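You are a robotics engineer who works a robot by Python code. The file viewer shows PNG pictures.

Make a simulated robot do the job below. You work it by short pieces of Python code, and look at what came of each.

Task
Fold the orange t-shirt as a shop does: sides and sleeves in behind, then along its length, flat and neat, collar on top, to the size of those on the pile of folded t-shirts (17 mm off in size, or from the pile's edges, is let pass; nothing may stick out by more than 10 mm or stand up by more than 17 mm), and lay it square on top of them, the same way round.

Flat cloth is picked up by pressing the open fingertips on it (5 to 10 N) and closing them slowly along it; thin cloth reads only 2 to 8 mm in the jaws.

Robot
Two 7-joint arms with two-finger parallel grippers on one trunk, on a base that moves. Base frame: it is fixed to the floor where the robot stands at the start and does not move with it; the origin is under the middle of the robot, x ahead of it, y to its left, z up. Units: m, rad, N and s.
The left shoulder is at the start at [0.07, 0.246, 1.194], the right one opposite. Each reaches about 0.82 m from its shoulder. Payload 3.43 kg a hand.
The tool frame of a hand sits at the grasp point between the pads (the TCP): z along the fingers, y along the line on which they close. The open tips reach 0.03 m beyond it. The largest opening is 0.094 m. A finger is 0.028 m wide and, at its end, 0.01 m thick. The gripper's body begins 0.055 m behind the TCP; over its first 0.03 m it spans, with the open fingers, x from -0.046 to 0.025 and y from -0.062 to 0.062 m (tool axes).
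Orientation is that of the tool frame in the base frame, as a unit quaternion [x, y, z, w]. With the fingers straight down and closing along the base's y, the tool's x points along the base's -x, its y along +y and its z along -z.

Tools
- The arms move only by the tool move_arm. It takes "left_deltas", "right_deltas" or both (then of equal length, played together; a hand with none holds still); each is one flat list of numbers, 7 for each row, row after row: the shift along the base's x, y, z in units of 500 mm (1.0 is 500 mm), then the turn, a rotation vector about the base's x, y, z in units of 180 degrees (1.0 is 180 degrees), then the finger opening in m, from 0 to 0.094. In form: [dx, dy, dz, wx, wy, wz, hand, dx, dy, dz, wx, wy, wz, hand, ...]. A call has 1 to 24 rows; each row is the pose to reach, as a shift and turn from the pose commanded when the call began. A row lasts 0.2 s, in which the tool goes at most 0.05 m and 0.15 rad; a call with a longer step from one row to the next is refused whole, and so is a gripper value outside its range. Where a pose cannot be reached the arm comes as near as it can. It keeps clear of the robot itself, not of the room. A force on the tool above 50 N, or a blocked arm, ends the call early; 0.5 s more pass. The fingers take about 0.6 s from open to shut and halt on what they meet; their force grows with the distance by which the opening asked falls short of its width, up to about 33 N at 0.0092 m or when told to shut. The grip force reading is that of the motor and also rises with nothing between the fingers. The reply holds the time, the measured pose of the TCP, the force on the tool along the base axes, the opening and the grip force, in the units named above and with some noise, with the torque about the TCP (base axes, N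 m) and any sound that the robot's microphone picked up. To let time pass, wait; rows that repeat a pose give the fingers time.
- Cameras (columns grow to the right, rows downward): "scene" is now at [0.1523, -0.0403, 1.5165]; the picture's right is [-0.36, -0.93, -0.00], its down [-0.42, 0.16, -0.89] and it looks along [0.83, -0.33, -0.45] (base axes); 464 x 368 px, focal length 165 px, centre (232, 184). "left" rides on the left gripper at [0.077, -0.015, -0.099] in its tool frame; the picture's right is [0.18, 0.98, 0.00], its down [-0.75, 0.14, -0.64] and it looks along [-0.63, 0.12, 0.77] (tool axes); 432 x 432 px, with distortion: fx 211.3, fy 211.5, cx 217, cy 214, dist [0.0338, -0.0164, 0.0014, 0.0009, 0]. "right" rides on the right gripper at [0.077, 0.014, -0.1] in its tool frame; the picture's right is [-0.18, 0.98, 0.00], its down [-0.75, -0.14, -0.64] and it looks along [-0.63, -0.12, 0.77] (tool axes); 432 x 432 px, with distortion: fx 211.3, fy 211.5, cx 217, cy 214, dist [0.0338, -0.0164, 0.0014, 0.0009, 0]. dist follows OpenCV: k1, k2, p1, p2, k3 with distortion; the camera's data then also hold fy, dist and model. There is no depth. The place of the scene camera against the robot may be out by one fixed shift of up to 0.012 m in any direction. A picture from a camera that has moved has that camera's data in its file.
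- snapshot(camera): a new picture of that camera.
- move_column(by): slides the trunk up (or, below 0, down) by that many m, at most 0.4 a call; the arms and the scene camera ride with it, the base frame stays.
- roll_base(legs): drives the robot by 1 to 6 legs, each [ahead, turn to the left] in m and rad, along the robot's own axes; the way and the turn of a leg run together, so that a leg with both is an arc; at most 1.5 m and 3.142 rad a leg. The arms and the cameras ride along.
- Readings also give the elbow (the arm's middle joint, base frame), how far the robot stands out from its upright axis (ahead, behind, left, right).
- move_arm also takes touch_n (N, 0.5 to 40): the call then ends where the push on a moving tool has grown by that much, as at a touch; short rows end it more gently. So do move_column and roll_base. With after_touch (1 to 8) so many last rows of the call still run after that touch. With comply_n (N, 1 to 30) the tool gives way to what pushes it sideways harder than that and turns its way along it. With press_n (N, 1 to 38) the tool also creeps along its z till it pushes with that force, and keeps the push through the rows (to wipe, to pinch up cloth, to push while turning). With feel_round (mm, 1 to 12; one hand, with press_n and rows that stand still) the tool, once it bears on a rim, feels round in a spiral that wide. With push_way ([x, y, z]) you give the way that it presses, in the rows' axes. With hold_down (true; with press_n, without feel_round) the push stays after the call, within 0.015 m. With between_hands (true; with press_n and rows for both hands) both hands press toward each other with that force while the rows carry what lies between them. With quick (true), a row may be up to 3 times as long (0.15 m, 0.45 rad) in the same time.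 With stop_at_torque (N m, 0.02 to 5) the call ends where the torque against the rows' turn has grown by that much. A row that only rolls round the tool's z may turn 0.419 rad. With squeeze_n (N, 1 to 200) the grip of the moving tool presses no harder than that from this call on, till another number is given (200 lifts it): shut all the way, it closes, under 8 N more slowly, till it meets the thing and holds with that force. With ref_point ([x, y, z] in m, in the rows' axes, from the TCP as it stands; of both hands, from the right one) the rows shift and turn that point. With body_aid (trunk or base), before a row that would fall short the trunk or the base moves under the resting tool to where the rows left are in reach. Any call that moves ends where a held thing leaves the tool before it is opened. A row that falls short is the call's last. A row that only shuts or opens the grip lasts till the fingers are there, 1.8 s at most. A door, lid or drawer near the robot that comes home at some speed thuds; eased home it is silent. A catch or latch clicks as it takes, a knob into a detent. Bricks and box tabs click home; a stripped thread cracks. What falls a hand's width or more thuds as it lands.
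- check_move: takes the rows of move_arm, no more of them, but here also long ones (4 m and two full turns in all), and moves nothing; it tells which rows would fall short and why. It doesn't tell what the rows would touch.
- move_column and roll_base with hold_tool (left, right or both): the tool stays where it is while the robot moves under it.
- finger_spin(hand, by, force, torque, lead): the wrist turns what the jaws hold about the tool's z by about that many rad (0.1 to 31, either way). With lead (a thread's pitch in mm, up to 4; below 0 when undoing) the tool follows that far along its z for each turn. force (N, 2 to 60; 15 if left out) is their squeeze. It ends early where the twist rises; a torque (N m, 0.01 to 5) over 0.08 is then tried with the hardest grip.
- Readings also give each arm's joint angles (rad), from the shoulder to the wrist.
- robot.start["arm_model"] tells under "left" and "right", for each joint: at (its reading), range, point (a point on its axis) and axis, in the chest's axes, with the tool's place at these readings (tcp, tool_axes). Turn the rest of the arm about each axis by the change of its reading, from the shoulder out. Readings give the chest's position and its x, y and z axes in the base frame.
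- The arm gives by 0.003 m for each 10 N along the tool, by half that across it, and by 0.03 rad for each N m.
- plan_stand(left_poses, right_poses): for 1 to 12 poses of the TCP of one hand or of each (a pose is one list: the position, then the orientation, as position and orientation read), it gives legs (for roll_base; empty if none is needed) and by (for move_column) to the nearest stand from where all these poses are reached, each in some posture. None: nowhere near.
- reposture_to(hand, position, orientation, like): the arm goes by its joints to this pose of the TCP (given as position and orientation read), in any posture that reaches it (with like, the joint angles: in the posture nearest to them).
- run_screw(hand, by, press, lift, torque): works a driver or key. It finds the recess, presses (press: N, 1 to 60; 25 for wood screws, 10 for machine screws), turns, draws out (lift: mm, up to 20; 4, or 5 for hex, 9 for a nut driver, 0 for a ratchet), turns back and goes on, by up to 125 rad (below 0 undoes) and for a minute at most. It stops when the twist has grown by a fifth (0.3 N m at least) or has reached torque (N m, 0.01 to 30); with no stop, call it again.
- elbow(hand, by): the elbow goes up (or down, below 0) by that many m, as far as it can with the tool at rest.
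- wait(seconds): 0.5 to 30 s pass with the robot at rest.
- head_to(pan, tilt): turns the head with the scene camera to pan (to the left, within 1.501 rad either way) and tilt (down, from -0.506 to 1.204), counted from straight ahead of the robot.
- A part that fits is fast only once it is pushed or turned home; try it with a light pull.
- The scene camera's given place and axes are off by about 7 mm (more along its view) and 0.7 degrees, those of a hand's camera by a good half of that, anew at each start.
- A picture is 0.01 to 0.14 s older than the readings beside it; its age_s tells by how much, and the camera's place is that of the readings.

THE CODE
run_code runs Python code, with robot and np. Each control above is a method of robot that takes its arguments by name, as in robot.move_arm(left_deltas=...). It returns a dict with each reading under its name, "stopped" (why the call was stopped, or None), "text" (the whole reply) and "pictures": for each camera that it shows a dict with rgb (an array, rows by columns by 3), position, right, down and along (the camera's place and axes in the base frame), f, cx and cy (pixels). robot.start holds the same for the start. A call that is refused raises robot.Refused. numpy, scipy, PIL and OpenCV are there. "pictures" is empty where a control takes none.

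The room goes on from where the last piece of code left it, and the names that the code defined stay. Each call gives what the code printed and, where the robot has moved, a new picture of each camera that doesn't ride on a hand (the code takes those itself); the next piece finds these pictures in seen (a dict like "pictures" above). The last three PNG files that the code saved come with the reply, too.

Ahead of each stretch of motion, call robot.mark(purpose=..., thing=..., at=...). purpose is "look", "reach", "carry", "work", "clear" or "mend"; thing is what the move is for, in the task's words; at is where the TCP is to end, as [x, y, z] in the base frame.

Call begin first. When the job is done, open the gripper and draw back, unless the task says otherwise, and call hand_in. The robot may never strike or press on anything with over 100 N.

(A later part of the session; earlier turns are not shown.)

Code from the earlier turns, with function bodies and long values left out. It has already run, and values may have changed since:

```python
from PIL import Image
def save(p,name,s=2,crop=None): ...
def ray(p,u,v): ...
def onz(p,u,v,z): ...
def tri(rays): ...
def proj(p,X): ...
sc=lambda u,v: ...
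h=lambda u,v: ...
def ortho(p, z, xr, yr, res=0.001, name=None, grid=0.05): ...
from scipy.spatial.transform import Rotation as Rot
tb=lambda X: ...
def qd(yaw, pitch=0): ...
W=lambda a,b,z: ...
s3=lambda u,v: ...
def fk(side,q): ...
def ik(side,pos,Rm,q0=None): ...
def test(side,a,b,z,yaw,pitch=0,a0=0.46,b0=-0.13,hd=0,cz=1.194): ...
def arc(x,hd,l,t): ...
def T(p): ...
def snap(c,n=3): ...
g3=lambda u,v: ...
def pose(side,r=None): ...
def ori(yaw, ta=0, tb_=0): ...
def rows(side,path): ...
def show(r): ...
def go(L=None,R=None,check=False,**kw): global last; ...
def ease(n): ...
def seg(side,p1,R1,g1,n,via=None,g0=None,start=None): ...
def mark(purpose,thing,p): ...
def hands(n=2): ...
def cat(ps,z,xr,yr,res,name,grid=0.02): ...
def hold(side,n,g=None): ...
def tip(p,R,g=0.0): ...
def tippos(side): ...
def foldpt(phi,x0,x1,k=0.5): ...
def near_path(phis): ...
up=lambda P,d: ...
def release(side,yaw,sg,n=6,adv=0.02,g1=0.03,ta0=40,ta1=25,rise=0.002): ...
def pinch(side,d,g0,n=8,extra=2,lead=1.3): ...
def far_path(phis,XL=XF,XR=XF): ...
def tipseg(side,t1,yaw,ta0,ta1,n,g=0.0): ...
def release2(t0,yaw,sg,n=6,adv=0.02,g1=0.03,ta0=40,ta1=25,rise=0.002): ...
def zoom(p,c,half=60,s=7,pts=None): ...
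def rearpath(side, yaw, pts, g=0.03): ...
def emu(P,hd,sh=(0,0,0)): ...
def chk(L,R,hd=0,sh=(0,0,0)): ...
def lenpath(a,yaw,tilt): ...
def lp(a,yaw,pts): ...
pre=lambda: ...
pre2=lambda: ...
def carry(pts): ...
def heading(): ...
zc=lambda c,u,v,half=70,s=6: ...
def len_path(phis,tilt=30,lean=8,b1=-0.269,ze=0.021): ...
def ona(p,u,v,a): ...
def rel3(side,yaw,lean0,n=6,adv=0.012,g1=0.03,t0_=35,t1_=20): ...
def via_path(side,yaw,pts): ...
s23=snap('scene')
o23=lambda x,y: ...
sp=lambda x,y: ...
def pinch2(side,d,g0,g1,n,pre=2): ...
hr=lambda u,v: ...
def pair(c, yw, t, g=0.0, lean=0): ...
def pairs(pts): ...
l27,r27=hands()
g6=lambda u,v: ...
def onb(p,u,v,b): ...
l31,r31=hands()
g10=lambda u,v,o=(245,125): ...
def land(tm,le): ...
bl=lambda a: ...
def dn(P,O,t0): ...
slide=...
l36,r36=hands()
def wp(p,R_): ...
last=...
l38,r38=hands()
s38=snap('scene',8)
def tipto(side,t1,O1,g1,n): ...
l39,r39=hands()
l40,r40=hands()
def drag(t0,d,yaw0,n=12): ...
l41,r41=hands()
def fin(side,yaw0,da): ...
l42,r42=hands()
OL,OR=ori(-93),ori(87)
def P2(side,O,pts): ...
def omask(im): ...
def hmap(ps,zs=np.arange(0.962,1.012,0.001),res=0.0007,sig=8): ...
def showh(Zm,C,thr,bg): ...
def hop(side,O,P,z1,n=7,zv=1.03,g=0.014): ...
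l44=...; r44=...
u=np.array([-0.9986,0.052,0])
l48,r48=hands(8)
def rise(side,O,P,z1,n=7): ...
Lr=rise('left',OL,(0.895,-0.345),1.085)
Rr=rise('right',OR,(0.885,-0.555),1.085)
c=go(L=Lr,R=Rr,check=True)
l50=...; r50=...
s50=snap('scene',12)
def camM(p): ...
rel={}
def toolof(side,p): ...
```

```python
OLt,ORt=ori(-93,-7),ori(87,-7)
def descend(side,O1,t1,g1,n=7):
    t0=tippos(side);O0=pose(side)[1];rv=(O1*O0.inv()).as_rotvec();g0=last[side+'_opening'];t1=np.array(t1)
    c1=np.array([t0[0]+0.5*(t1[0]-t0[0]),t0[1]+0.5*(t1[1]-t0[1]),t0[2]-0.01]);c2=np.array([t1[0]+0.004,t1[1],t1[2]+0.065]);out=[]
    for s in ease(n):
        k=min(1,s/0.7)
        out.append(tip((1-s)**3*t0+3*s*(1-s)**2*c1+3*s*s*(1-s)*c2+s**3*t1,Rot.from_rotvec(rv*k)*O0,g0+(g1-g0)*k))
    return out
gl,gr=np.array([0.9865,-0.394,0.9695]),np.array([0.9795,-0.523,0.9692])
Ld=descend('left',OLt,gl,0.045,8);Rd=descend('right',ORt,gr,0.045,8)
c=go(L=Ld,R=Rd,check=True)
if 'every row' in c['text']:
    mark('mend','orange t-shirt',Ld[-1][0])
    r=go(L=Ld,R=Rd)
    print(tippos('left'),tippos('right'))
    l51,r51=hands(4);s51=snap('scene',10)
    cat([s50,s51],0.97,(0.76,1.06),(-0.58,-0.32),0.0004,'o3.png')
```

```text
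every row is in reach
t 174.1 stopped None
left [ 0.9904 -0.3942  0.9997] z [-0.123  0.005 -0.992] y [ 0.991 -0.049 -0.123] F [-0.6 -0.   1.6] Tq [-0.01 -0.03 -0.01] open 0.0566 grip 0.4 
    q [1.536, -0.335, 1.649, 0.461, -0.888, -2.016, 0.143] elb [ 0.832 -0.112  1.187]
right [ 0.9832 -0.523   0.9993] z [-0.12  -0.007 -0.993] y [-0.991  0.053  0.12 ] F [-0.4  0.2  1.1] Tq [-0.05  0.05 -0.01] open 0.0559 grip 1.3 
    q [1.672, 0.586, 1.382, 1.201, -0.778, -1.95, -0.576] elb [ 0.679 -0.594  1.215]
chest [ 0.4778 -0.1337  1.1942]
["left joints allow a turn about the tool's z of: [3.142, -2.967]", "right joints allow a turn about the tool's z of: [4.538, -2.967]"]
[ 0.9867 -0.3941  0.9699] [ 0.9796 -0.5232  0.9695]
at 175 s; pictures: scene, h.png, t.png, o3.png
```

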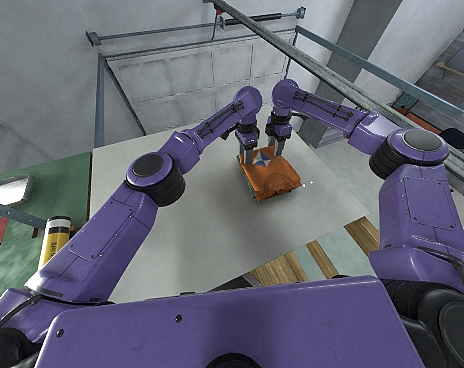

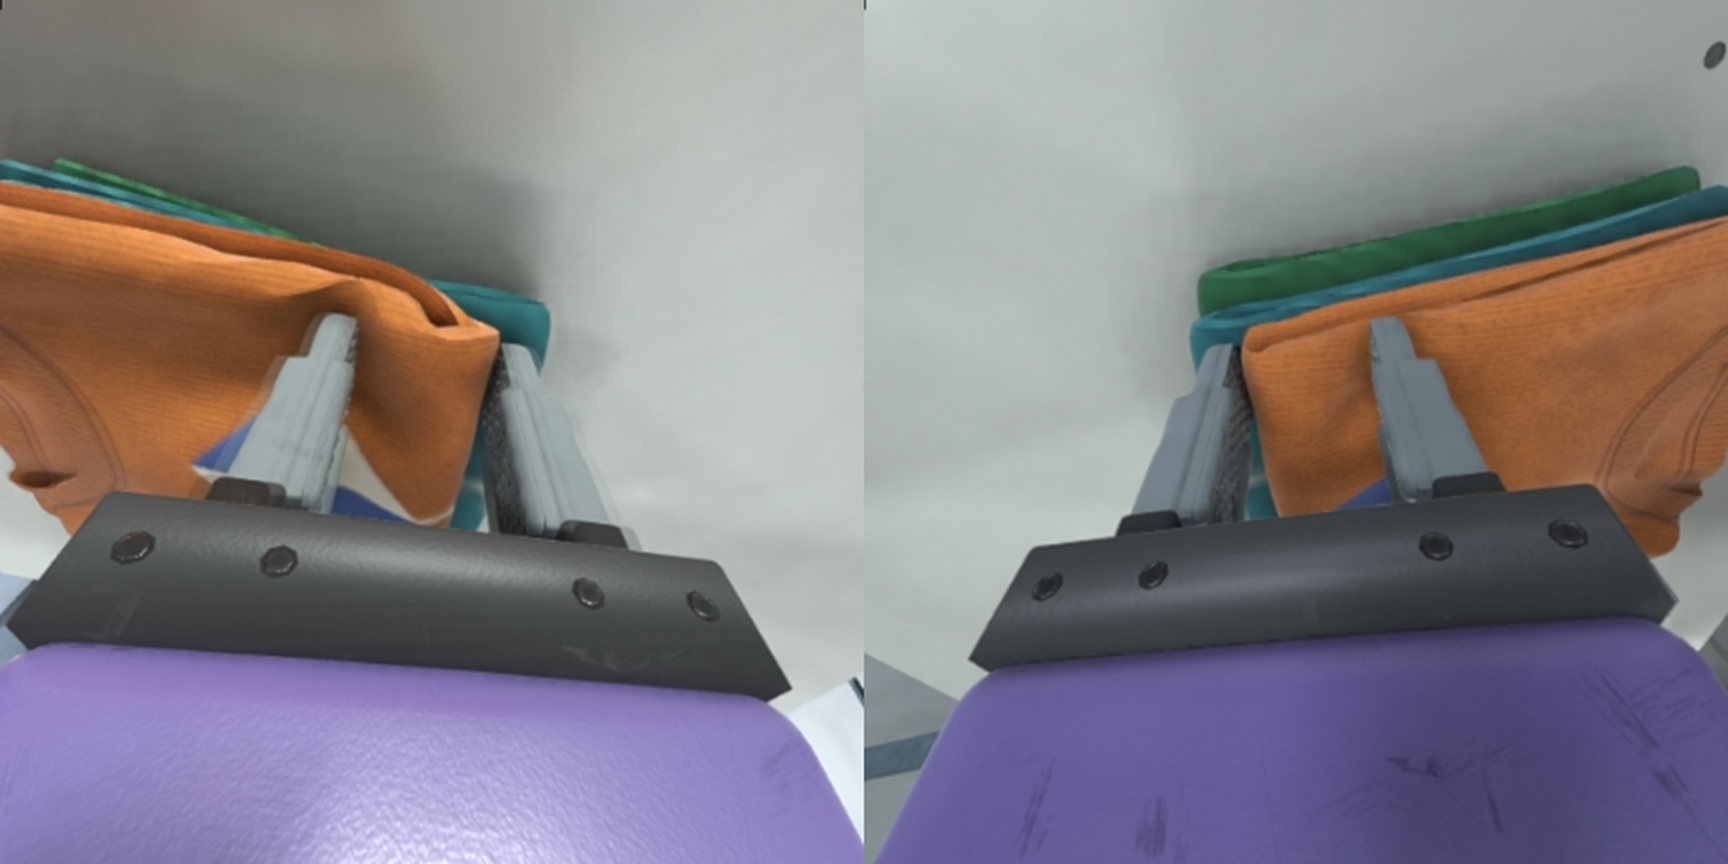

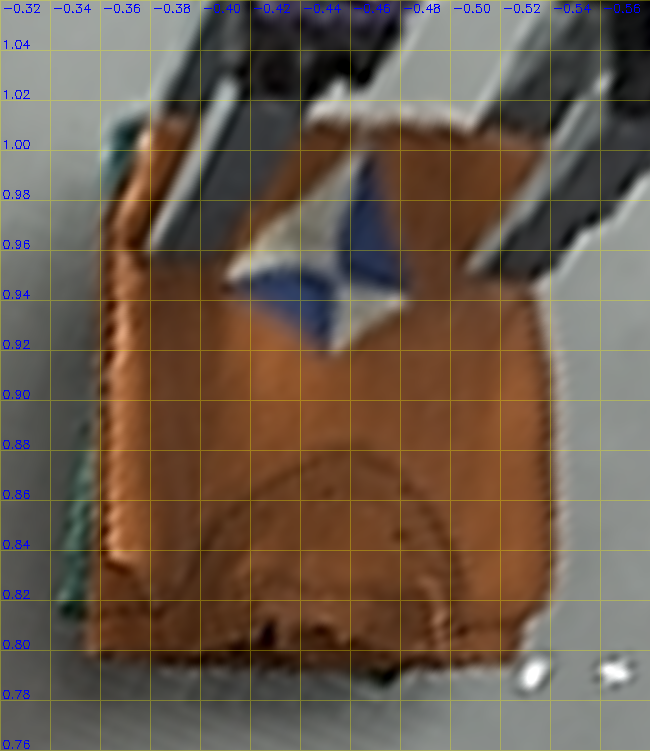

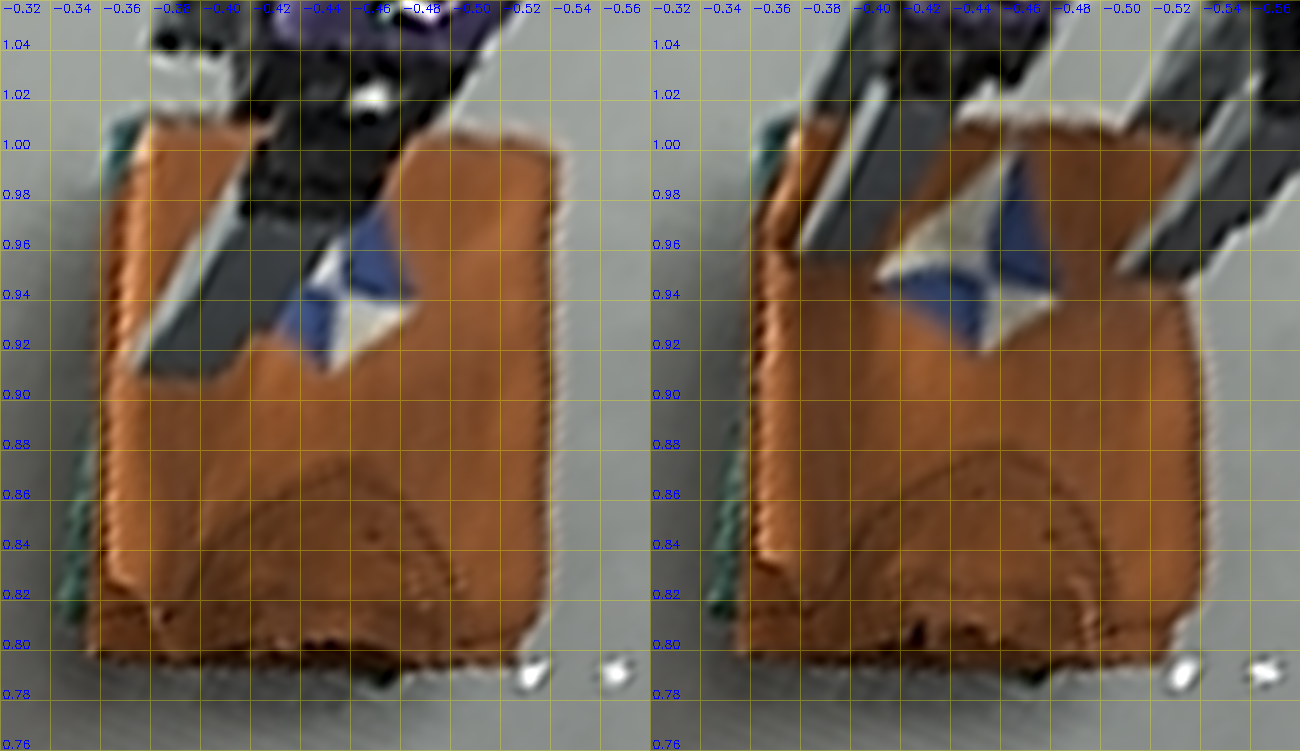

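```python
def closerows(side,O,n=7,g0=0.045,g1=0.009):
    t0=tippos(side);out=[]
    for i in range(1,n+1):
        s=i/n;out.append(tip(t0+u*(g0-g1)/2*s,O,g0+(g1-g0)*min(1,s+0.5/n)))
    t=t0+u*(g0-g1)/2
    return out+[tip(t,O,0.0)]*2
mark('mend','orange t-shirt',(0.988,-0.394,1.006))
r=go(L=closerows('left',OLt),R=closerows('right',ORt))
ok=0.004<last['left_opening']<0.016 and 0.004<last['right_opening']<0.016
if ok:
    def pull(side,O1,d,z,n=5):
        t0=tippos(side);O0=pose(side)[1];rv=(O1*O0.inv()).as_rotvec();out=[]
        for s in ease(n):
            t=t0-u*d*s;t[2]=t0[2]+(z-t0[2])*min(1,s*2.5);out.append(tip(t,Rot.from_rotvec(rv*s)*O0,0.0))
        return out
    r=go(L=pull('left',OL,0.018,0.976),R=pull('right',OR,0.018,0.976))
print(tippos('left'),tippos('right'))
l52,r52=hands(4);s52=snap('scene',10)
cat([s51,s52],0.97,(0.76,1.06),(-0.58,-0.32),0.0004,'o3.png')
```

```text
t 178.2 stopped None
left [ 0.9714 -0.3931  1.0013] z [-0.115 -0.01  -0.993] y [ 0.992 -0.053 -0.115] F [ 1.7 -0.5  5. ] Tq [-0.15  0.03  0.  ] open 0.0125 grip 10.2 
    q [1.504, -0.227, 1.689, 0.709, -0.935, -2.009, 0.272] elb [ 0.852 -0.088  1.181]
right [ 0.9652 -0.5219  1.0011] z [-0.122  0.007 -0.992] y [-0.991  0.053  0.122] F [0.2 0.7 4. ] Tq [ 0.12 -0.02 -0.02] open 0.0118 grip 11.1 
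    q [1.689, 0.653, 1.367, 1.304, -0.773, -1.927, -0.553] elb [ 0.665 -0.607  1.22 ]
chest [ 0.4772 -0.133   1.1962]
["left joints allow a turn about the tool's z of: [3.316, -2.967]", "right joints allow a turn about the tool's z of: [4.538, -2.967]"]
t 179.8 stopped None
left [ 0.986  -0.3942  1.0053] z [-0.008  0.006 -1.   ] y [ 0.999 -0.053 -0.008] F [-1.4 -0.7  1.1] Tq [-0.04 -0.03 -0.02] open 0.0116 grip 10.5 
    q [1.536, -0.23, 1.653, 0.723, -1.007, -1.972, 0.267] elb [ 0.852 -0.089  1.187]
right [ 0.979  -0.5234  1.0049] z [-0.002 -0.006 -1.   ] y [-0.999  0.053  0.002] F [-1.6  0.5  1.3] Tq [-0.03 -0.02 -0.01] open 0.0108 grip 11.6 
    q [1.674, 0.689, 1.419, 1.36, -0.908, -1.826, -0.576] elb [ 0.657 -0.614  1.214]
chest [ 0.4774 -0.1335  1.1936]
["left joints allow a turn about the tool's z of: [3.316, -2.967]", "right joints allow a turn about the tool's z of: [4.712, -2.618]"]
[ 0.9858 -0.394   0.9753] [ 0.979  -0.5236  0.9749]
at 180 s; pictures: scene, h.png, t.png, o3.png
```

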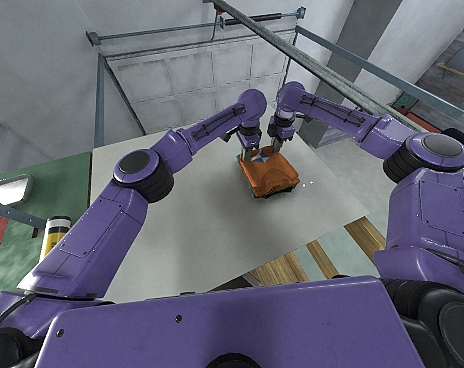

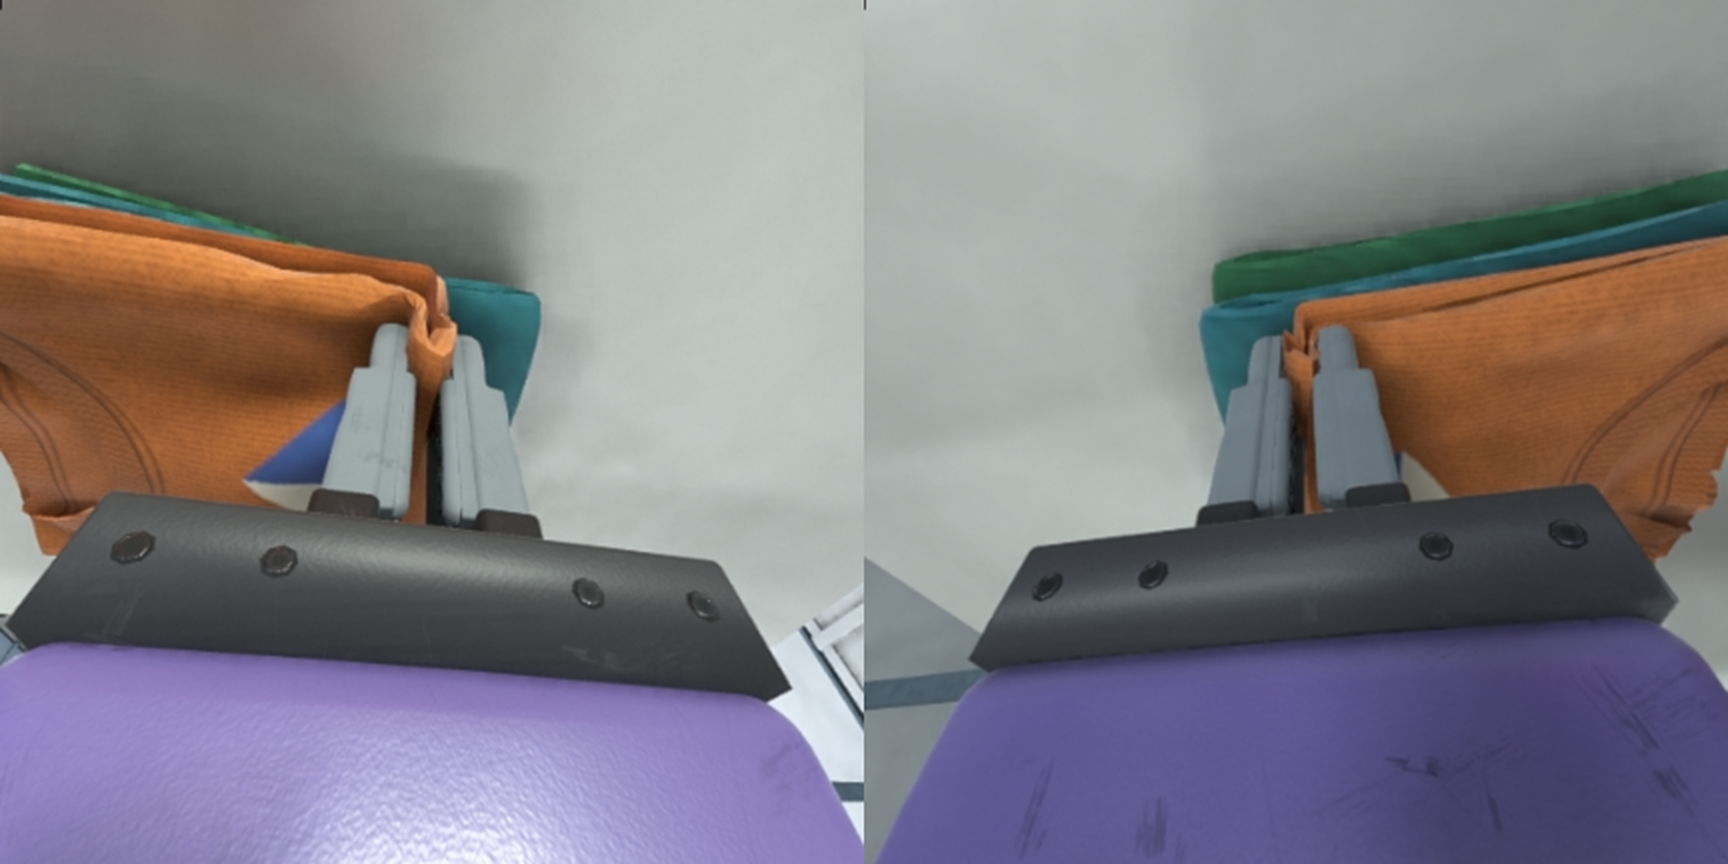

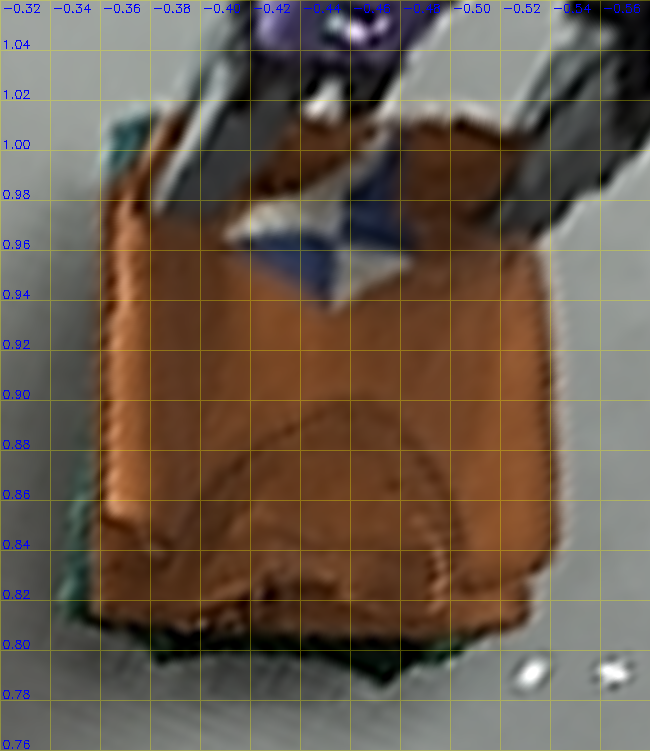

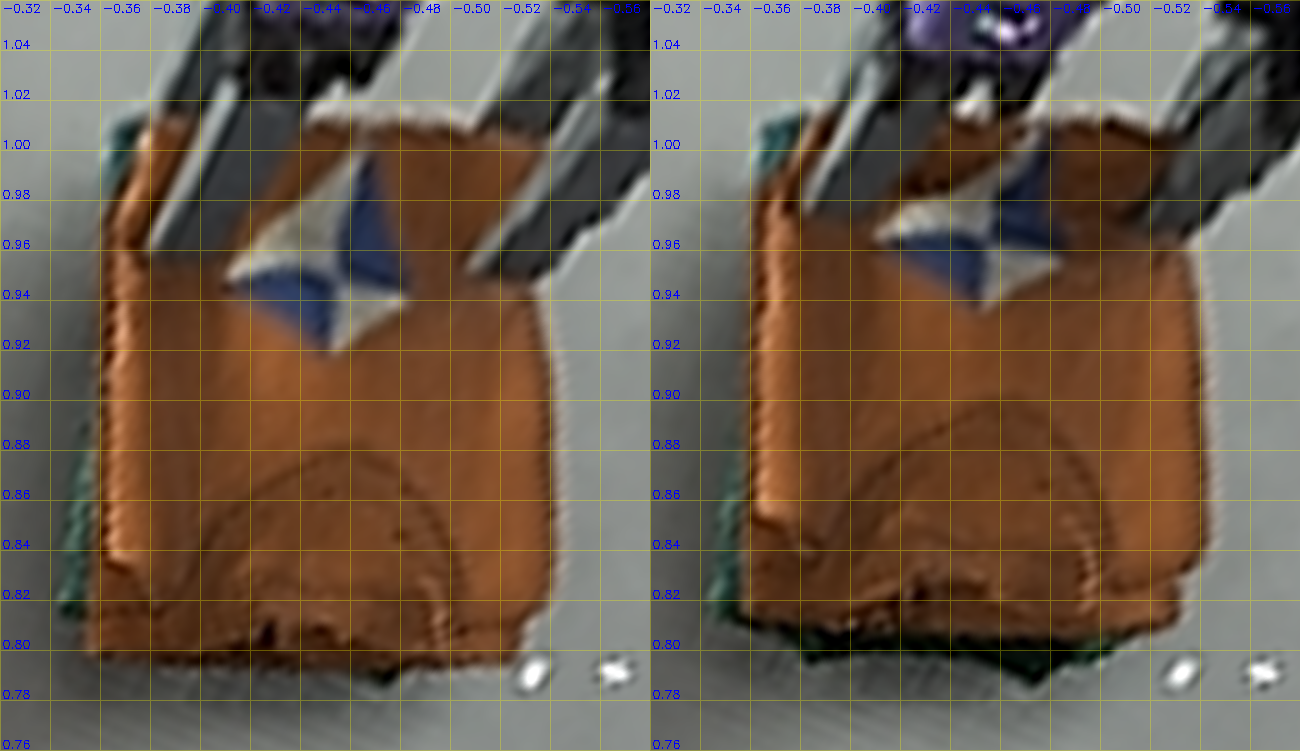

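```python
def release(side,O):
    t0=tippos(side);t1=t0-u*0.004;t1[2]=0.9735;out=[tip(t0+(t1-t0)*s,O,0.0) for s in(0.6,1.0)]
    g0=0.011;g1=0.048
    for s in(0.25,0.5,0.75,1.0): out.append(tip(t1-u*(g1-g0)/2*s,O,g0+(g1-g0)*s))
    t2=t1-u*(g1-g0)/2
    out.append(tip(t2,O,g1))
    for z in(0.985,1.003,1.015): out.append(tip([t2[0],t2[1],z],O,g1))
    return out
Lr,Rr=release('left',OL),release('right',OR)
mark('clear','orange t-shirt',Lr[-1][0])
r=go(L=Lr,R=Rr,squeeze_n=200)
print(tippos('left'),tippos('right'))
l53,r53=hands(6);s53=snap('scene',10)
cat([l53,r53],0.975,(0.80,1.08),(-0.58,-0.32),0.00035,'o1.png')
cat([s50,s53],0.97,(0.76,1.06),(-0.58,-0.32),0.0004,'o3.png')
for f in('h.png','o1.png','o3.png'): Image.open(f).copy().save(f)
```

```text
t 182.4 stopped None
left [ 1.0092 -0.3957  1.0434] z [ 0.001  0.002 -1.   ] y [ 0.999 -0.053  0.001] F [ 0.1  0.3 -0.7] Tq [-0.05  0.02 -0.02] open 0.0479 grip 0.0 
    q [1.62, -0.325, 1.669, 0.494, -0.946, -2.03, 0.168] elb [ 0.834 -0.11   1.208]
right [ 1.0026 -0.5249  1.044 ] z [-0.003  0.002 -1.   ] y [-0.999  0.053  0.003] F [-0.4  0.3  0.1] Tq [-0.03 -0.05 -0.02] open 0.0479 grip 0.1 
    q [1.728, 0.604, 1.438, 1.208, -0.812, -1.922, -0.593] elb [ 0.675 -0.597  1.228]
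chest [ 0.4782 -0.134   1.1923]
["left joints allow a turn about the tool's z of: [3.142, -2.967]", "right joints allow a turn about the tool's z of: [4.538, -2.618]"]
[ 1.0092 -0.3957  1.0134] [ 1.0025 -0.5249  1.014 ]
at 182 s; pictures: scene, h.png, o1.png, o3.png
```

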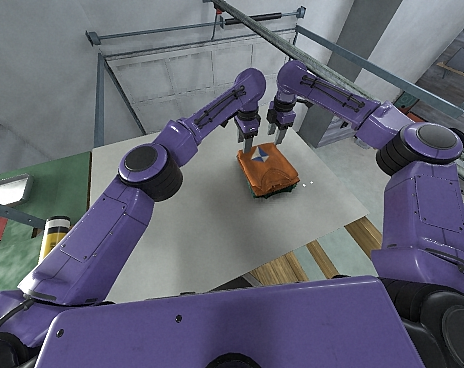

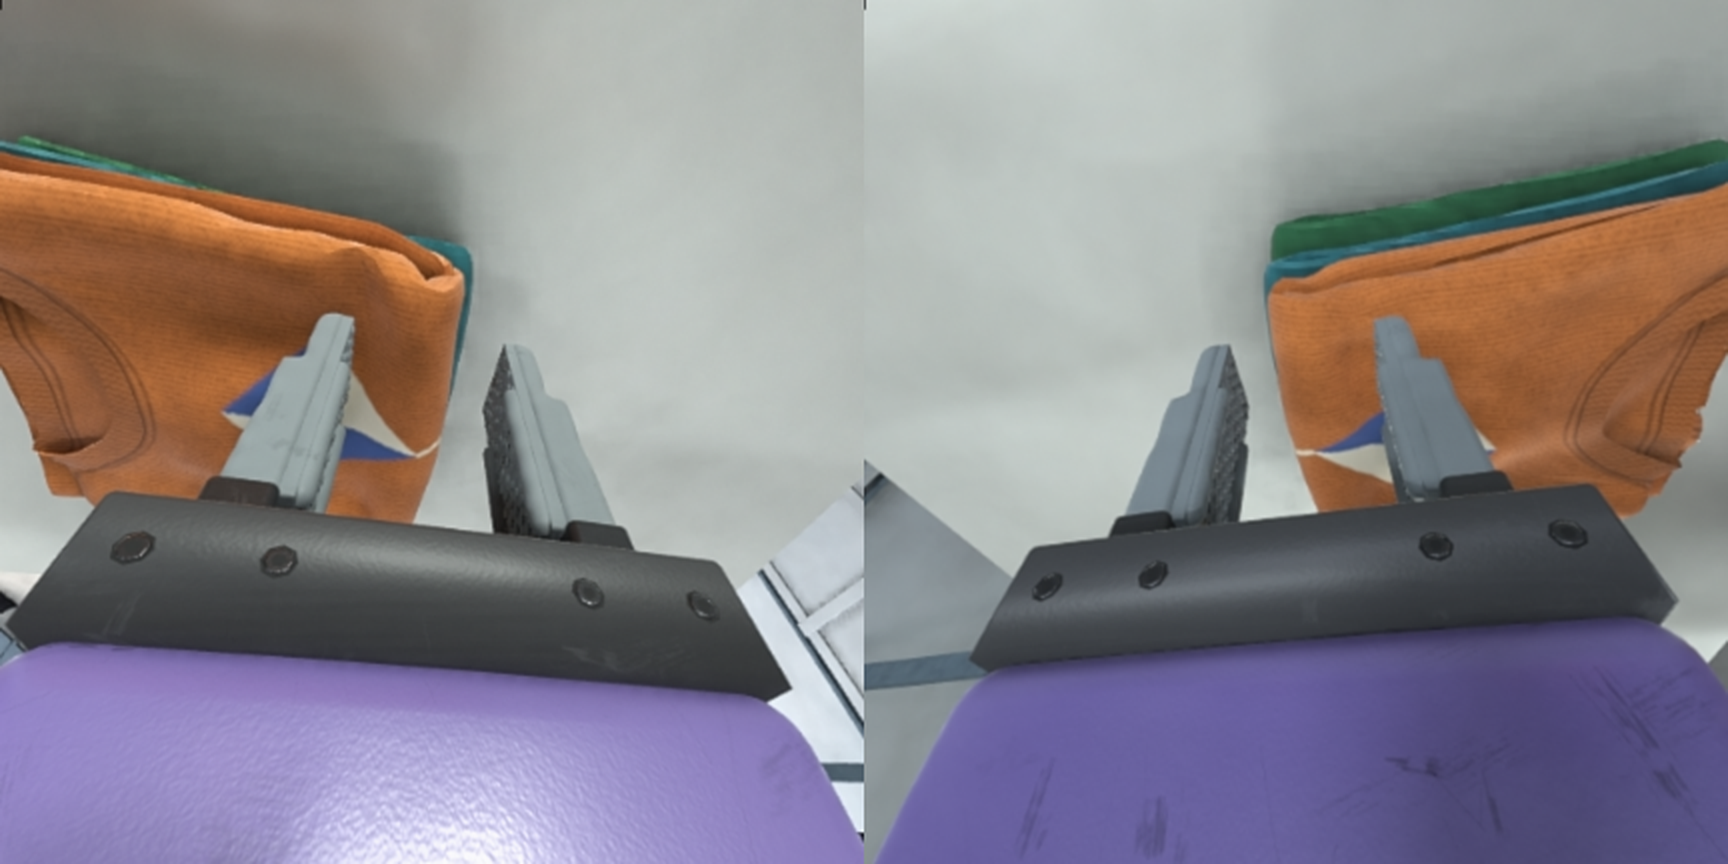

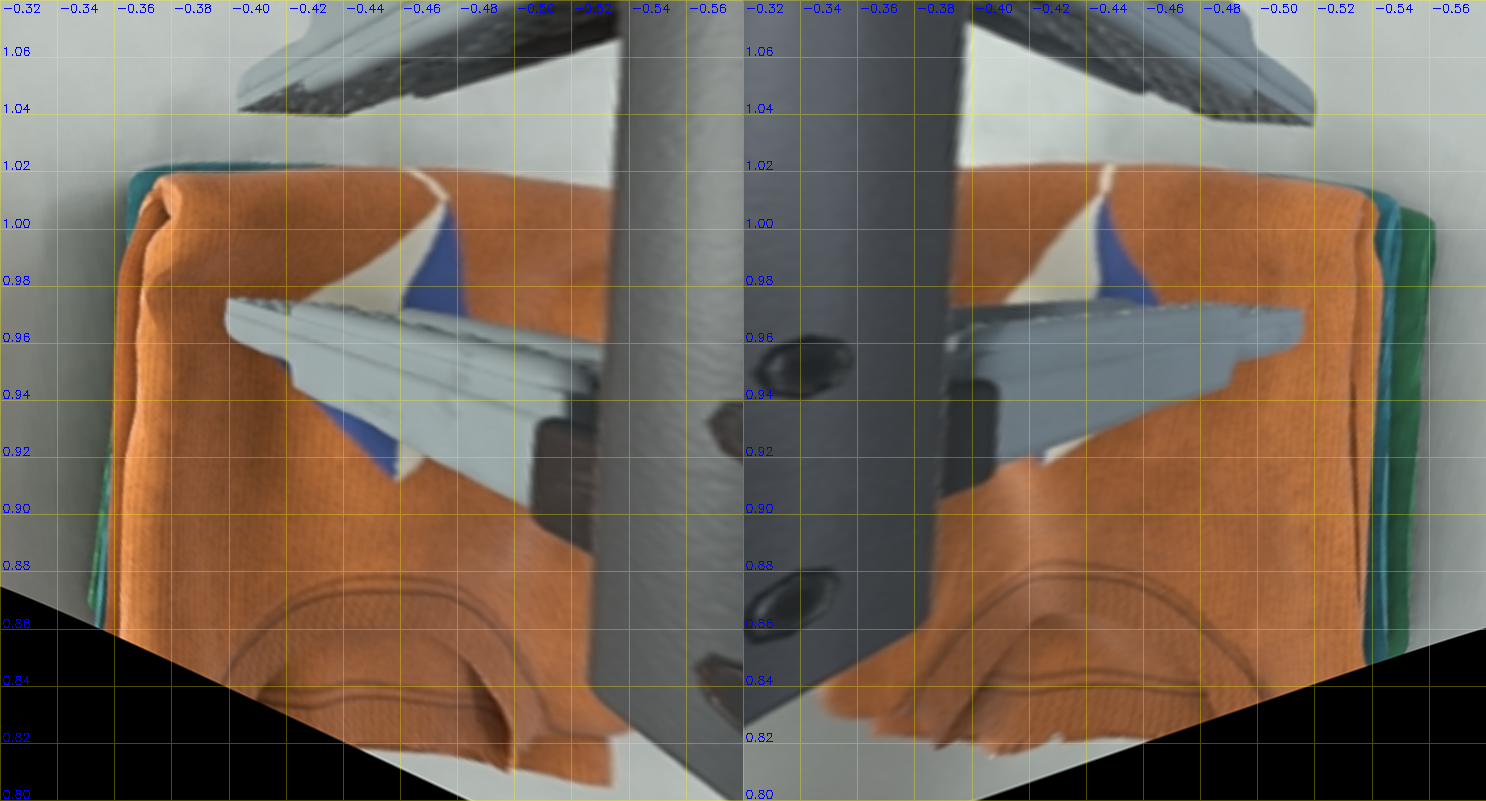

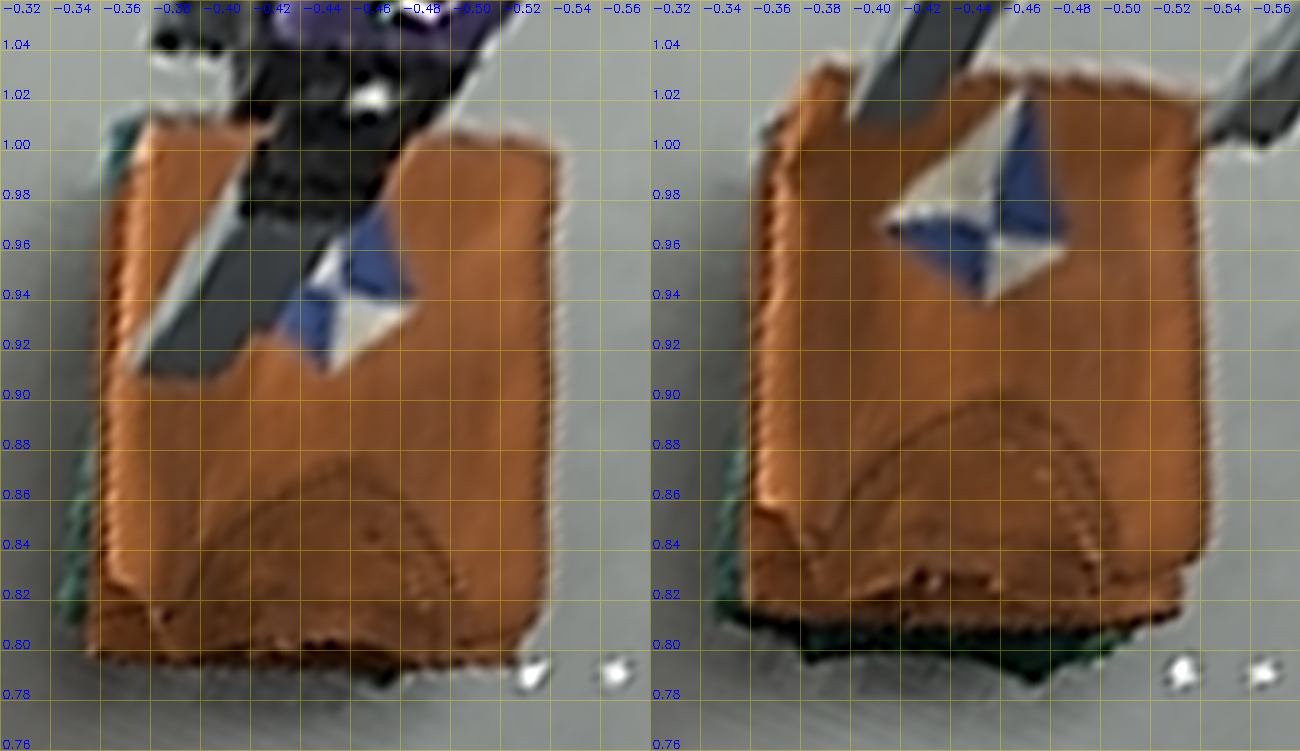

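```python
def pat(side,O,P,z):
    t0=tippos(side);P=np.array(P)
    pts=[(0.4,t0[2]),(0.8,t0[2]-0.002),(1,t0[2]-0.008),(1,0.992),(1,0.98),(1,z)]
    return [tip([*(t0[:2]+(P-t0[:2])*s),zz],O,0.014) for s,zz in pts]
mark('work','orange t-shirt',(1.003,-0.394,1.001))
r=go(L=pat('left',OL,(1.003,-0.394),0.974),R=pat('right',OR,(0.997,-0.523),0.973))
r=go(L=hold('left',4,0.014),R=hold('right',4,0.014),press_n=6)
print(tippos('left'),tippos('right'))
mark('reach','orange t-shirt',(0.88,-0.384,1.03))
r=go(L=hop('left',OL,(0.881,-0.385),1.003,n=7,zv=1.035),R=hop('right',OR,(0.869,-0.514),1.003,n=7,zv=1.035))
l54,r54=hands(6)
cat([l54,r54],0.978,(0.78,1.08),(-0.58,-0.32),0.00035,'o1.png')
```

```text
t 184.2 stopped None
left [ 1.0024 -0.3934  1.0048] z [ 0.002  0.003 -1.   ] y [ 0.999 -0.053  0.002] F [0.1 0.7 2.3] Tq [-0.07 -0.09  0.  ] open 0.0139 grip 0.0 
    q [1.541, -0.267, 1.653, 0.616, -1.025, -1.955, 0.187] elb [ 0.846 -0.097  1.188]
right [ 0.9962 -0.5225  1.0038] z [ 0.004 -0.001 -1.   ] y [-0.999  0.053 -0.004] F [0.4 0.1 2.3] Tq [-0.04 -0.04 -0.02] open 0.0139 grip 0.0 
    q [1.663, 0.634, 1.426, 1.269, -0.906, -1.815, -0.616] elb [ 0.67  -0.604  1.212]
chest [ 0.4776 -0.1336  1.1934]
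["left joints allow a turn about the tool's z of: [3.142, -2.967]", "right joints allow a turn about the tool's z of: [4.712, -2.618]"]
t 185.6 stopped None
left [ 1.0024 -0.3931  1.0025] z [ 0.001  0.002 -1.   ] y [ 0.999 -0.053  0.001] F [0.4 0.4 3.2] Tq [-0.06 -0.08  0.01] open 0.0139 grip 0.2 
    q [1.538, -0.265, 1.648, 0.618, -1.026, -1.948, 0.185] elb [ 0.846 -0.096  1.187]
right [ 0.9964 -0.5223  1.0016] z [ 0.007 -0.    -1.   ] y [-0.999  0.053 -0.007] F [0.9 0.3 3.6] Tq [-0.07  0.02  0.  ] open 0.0137 grip 0.1 
    q [1.66, 0.634, 1.424, 1.267, -0.911, -1.808, -0.62] elb [ 0.671 -0.603  1.211]
chest [ 0.4774 -0.1333  1.1934]
["left joints allow a turn about the tool's z of: [3.142, -2.967]", "right joints allow a turn about the tool's z of: [4.712, -2.618]"]
[ 1.0024 -0.3931  0.9725] [ 0.9966 -0.5223  0.9716]
t 187.5 stopped None
left [ 0.8816 -0.3857  1.0321] z [ 0.001  0.002 -1.   ] y [ 0.999 -0.053  0.001] F [-0.5  1.3 -0.4] Tq [-0.18 -0.05 -0.01] open 0.0139 grip 0.0 
    q [1.613, -0.077, 1.609, 1.269, -0.892, -1.979, 0.668] elb [ 0.874 -0.05   1.206]
right [ 0.8695 -0.5145  1.032 ] z [-0.002  0.004 -1.   ] y [-0.999  0.054  0.002] F [0.3 0.2 0.3] Tq [-0.03  0.02  0.01] open 0.0139 grip 0.1 
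    q [1.805, 1.035, 1.379, 1.885, -0.855, -1.873, -0.377] elb [ 0.568 -0.663  1.228]
chest [ 0.478  -0.1338  1.1931]
["left joints allow a turn about the tool's z of: [4.014, -2.793]", "right joints allow a turn about the tool's z of: [4.887, -2.793]"]
at 188 s; pictures: scene, h.png, t.png, o1.png
```

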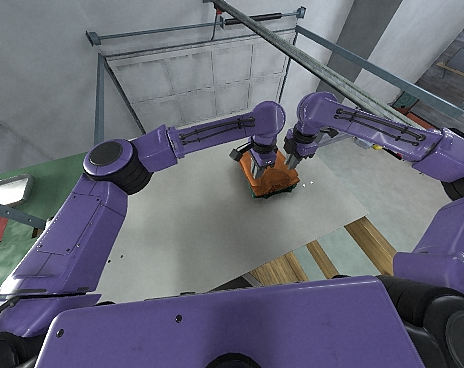

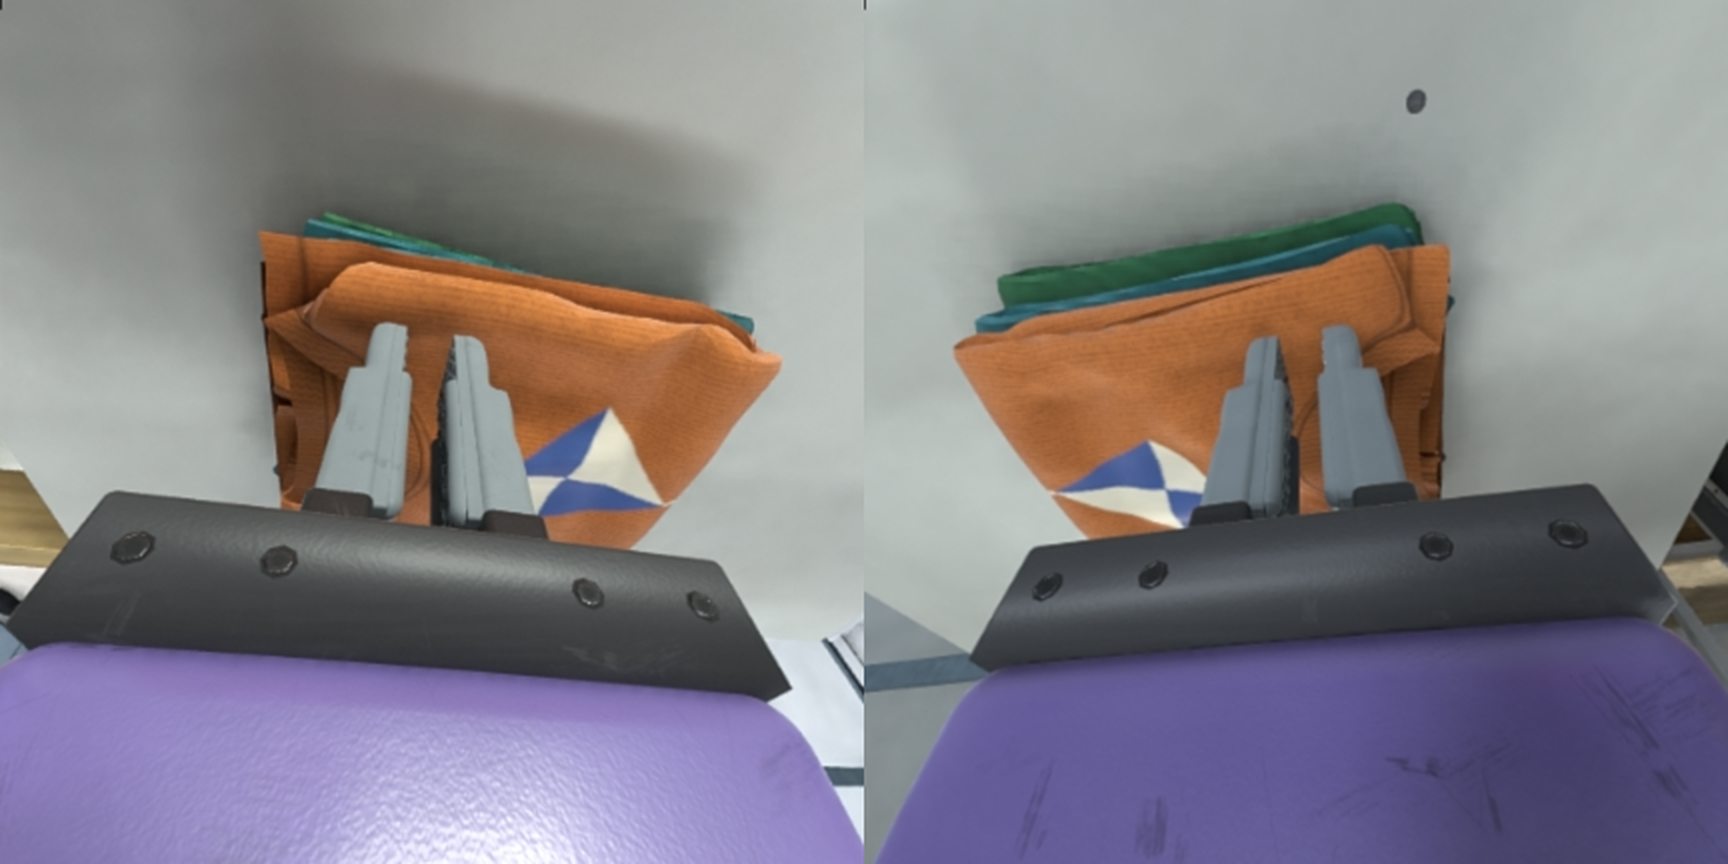

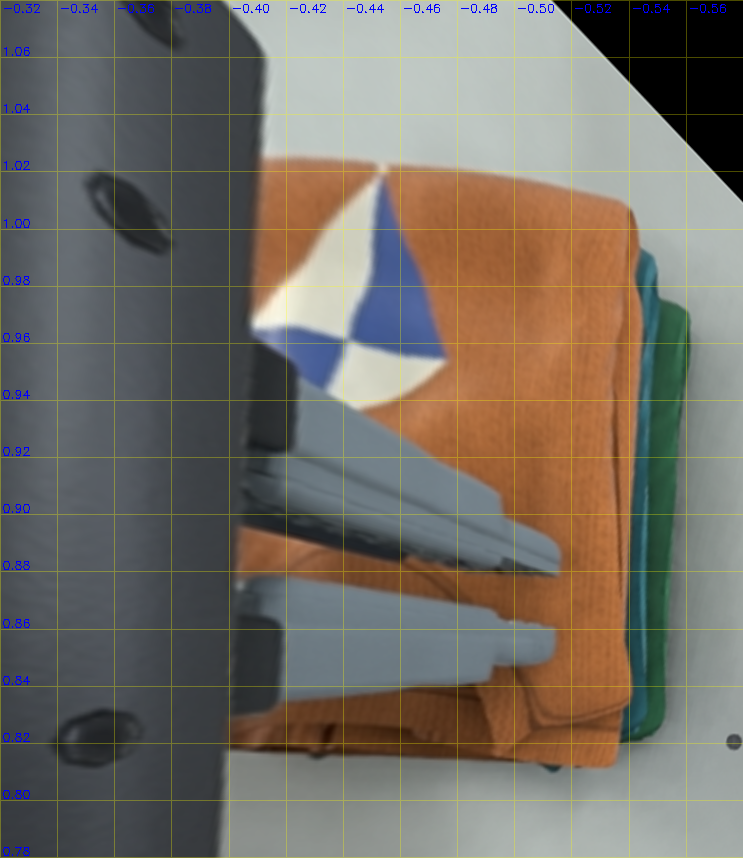

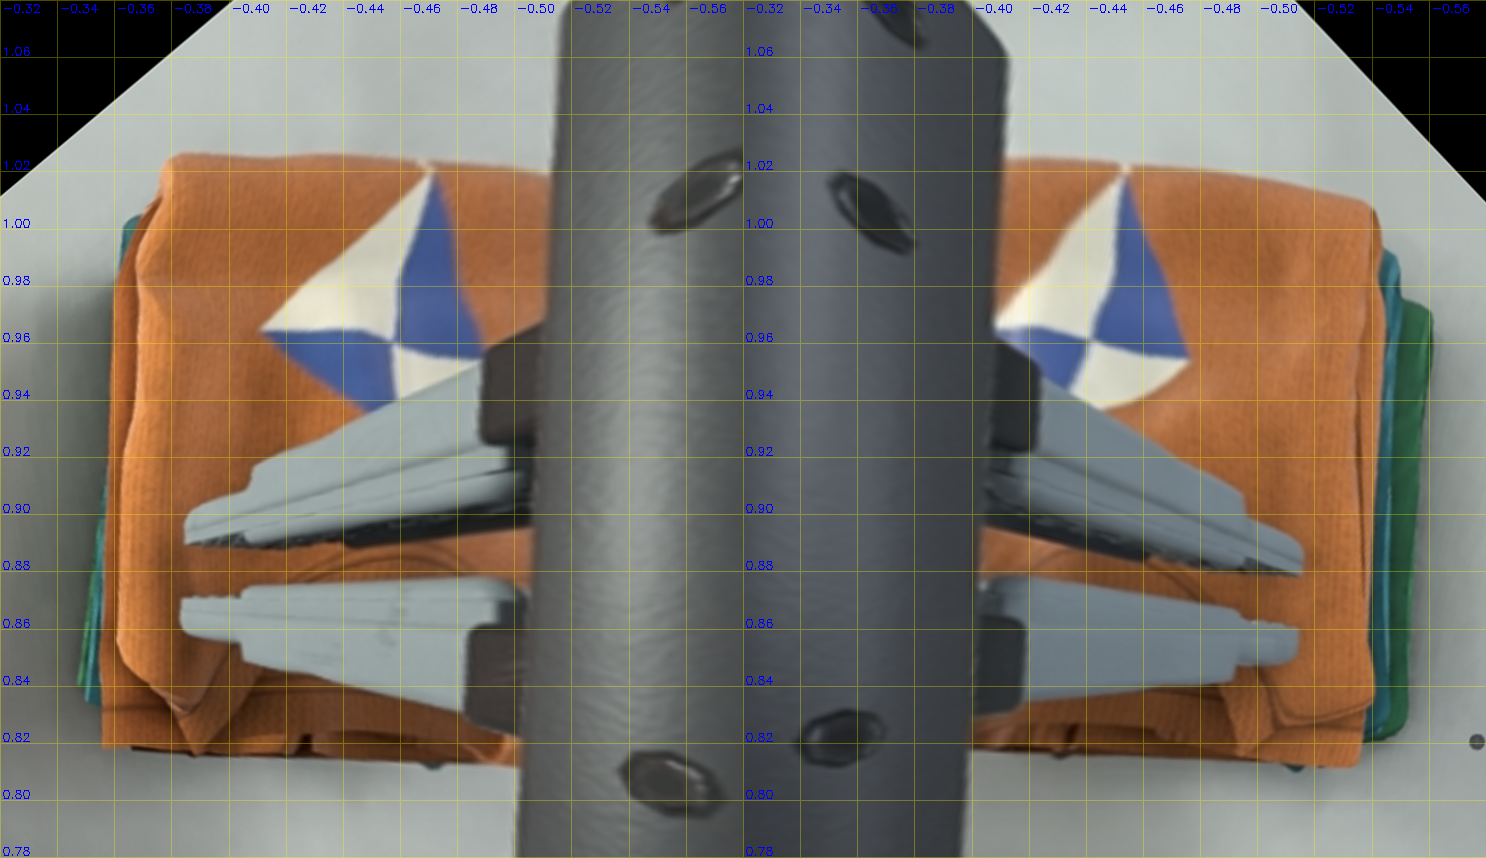

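```python
mark('work','orange t-shirt',(0.865,-0.384,1.002))
r=go(L=tipto('left',(0.88,-0.385,0.975),OL,0.014,3),R=tipto('right',(0.866,-0.514,0.974),OR,0.014,3))
r=go(L=slide('left',u*0.016,6,pre=2),R=slide('right',u*0.012,6,pre=2),press_n=3.5)
print(tippos('left'),tippos('right'))
l55,r55=snap('left',4),snap('right',4)
Lr=rise('left',OL,(0.905,-0.33),1.11,8);Rr=rise('right',OR,(0.895,-0.57),1.11,8)
mark('clear','orange t-shirt',Lr[-1][0])
c=go(L=Lr,R=Rr,check=True)
if 'every row' in c['text']:
    r=go(L=Lr,R=Rr)
    l56,r56=hands(10);s56=snap('scene',12)
    cat([l55,r55],0.978,(0.78,1.08),(-0.58,-0.32),0.00035,'o2.png')
    cat([l56,r56],0.98,(0.78,1.08),(-0.58,-0.32),0.00035,'o1.png')
    for f in('h.png','o2.png','o1.png'): Image.open(f).copy().save(f)
```

```text
t 188.6 stopped None
left [ 0.88   -0.3847  1.0048] z [ 0.001  0.002 -1.   ] y [ 0.999 -0.053  0.001] F [-0.5  0.7  0.7] Tq [-0.08 -0.06  0.  ] open 0.0139 grip 0.1 
    q [1.573, -0.072, 1.574, 1.281, -0.949, -1.918, 0.644] elb [ 0.876 -0.049  1.194]
right [ 0.866  -0.5141  1.0037] z [-0.004 -0.005 -1.   ] y [-0.999  0.053  0.003] F [ 0.7 -0.1  1.1] Tq [-0.02  0.   -0.02] open 0.0139 grip 0.1 
    q [1.761, 1.04, 1.351, 1.902, -0.935, -1.805, -0.398] elb [ 0.568 -0.664  1.219]
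chest [ 0.4778 -0.1337  1.1932]
["left joints allow a turn about the tool's z of: [4.014, -2.793]", "right joints allow a turn about the tool's z of: [4.887, -2.793]"]
t 190.7 stopped None
left [ 0.8646 -0.3835  1.0019] z [ 0.002 -0.007 -1.   ] y [ 0.999 -0.053  0.003] F [2.6 0.6 2.2] Tq [-0.11  0.07  0.  ] open 0.0139 grip 0.1 
    q [1.58, -0.063, 1.559, 1.342, -0.958, -1.887, 0.679] elb [ 0.877 -0.046  1.195]
right [ 0.8548 -0.5133  1.0014] z [-0.002 -0.006 -1.   ] y [-0.999  0.053  0.002] F [ 1.5 -0.1  2.8] Tq [-0.03 -0.14  0.  ] open 0.0139 grip 0.4 
    q [1.766, 1.075, 1.342, 1.951, -0.948, -1.798, -0.387] elb [ 0.558 -0.667  1.218]
chest [ 0.4782 -0.1334  1.1931]
["left joints allow a turn about the tool's z of: [4.014, -2.793]", "right joints allow a turn about the tool's z of: [4.887, -2.793]"]
[ 0.8647 -0.3837  0.9719] [ 0.8548 -0.5135  0.9714]
every row is in reach
t 193.2 stopped None
left [ 0.904  -0.3302  1.1391] z [ 0.001  0.002 -1.   ] y [ 0.999 -0.053  0.001] F [0.2 0.6 0.3] Tq [-0.08  0.02  0.  ] open 0.0902 grip 0.0 
    q [1.834, 0.098, 1.655, 1.375, -0.592, -2.143, 0.719] elb [ 0.884 -0.001  1.271]
right [ 0.8937 -0.5699  1.1392] z [ 0.001  0.004 -1.   ] y [-0.999  0.054 -0.001] F [-1.   0.4 -0.3] Tq [-0.08 -0.14 -0.03] open 0.0899 grip 0.0 
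    q [2.011, 0.972, 1.381, 1.606, -0.565, -2.154, -0.429] elb [ 0.573 -0.652  1.267]
chest [ 0.4782 -0.1338  1.1925]
["left joints allow a turn about the tool's z of: [4.189, -3.142]", "right joints allow a turn about the tool's z of: [4.712, -3.142]"]
at 193 s; pictures: scene, h.png, o2.png, o1.png
```

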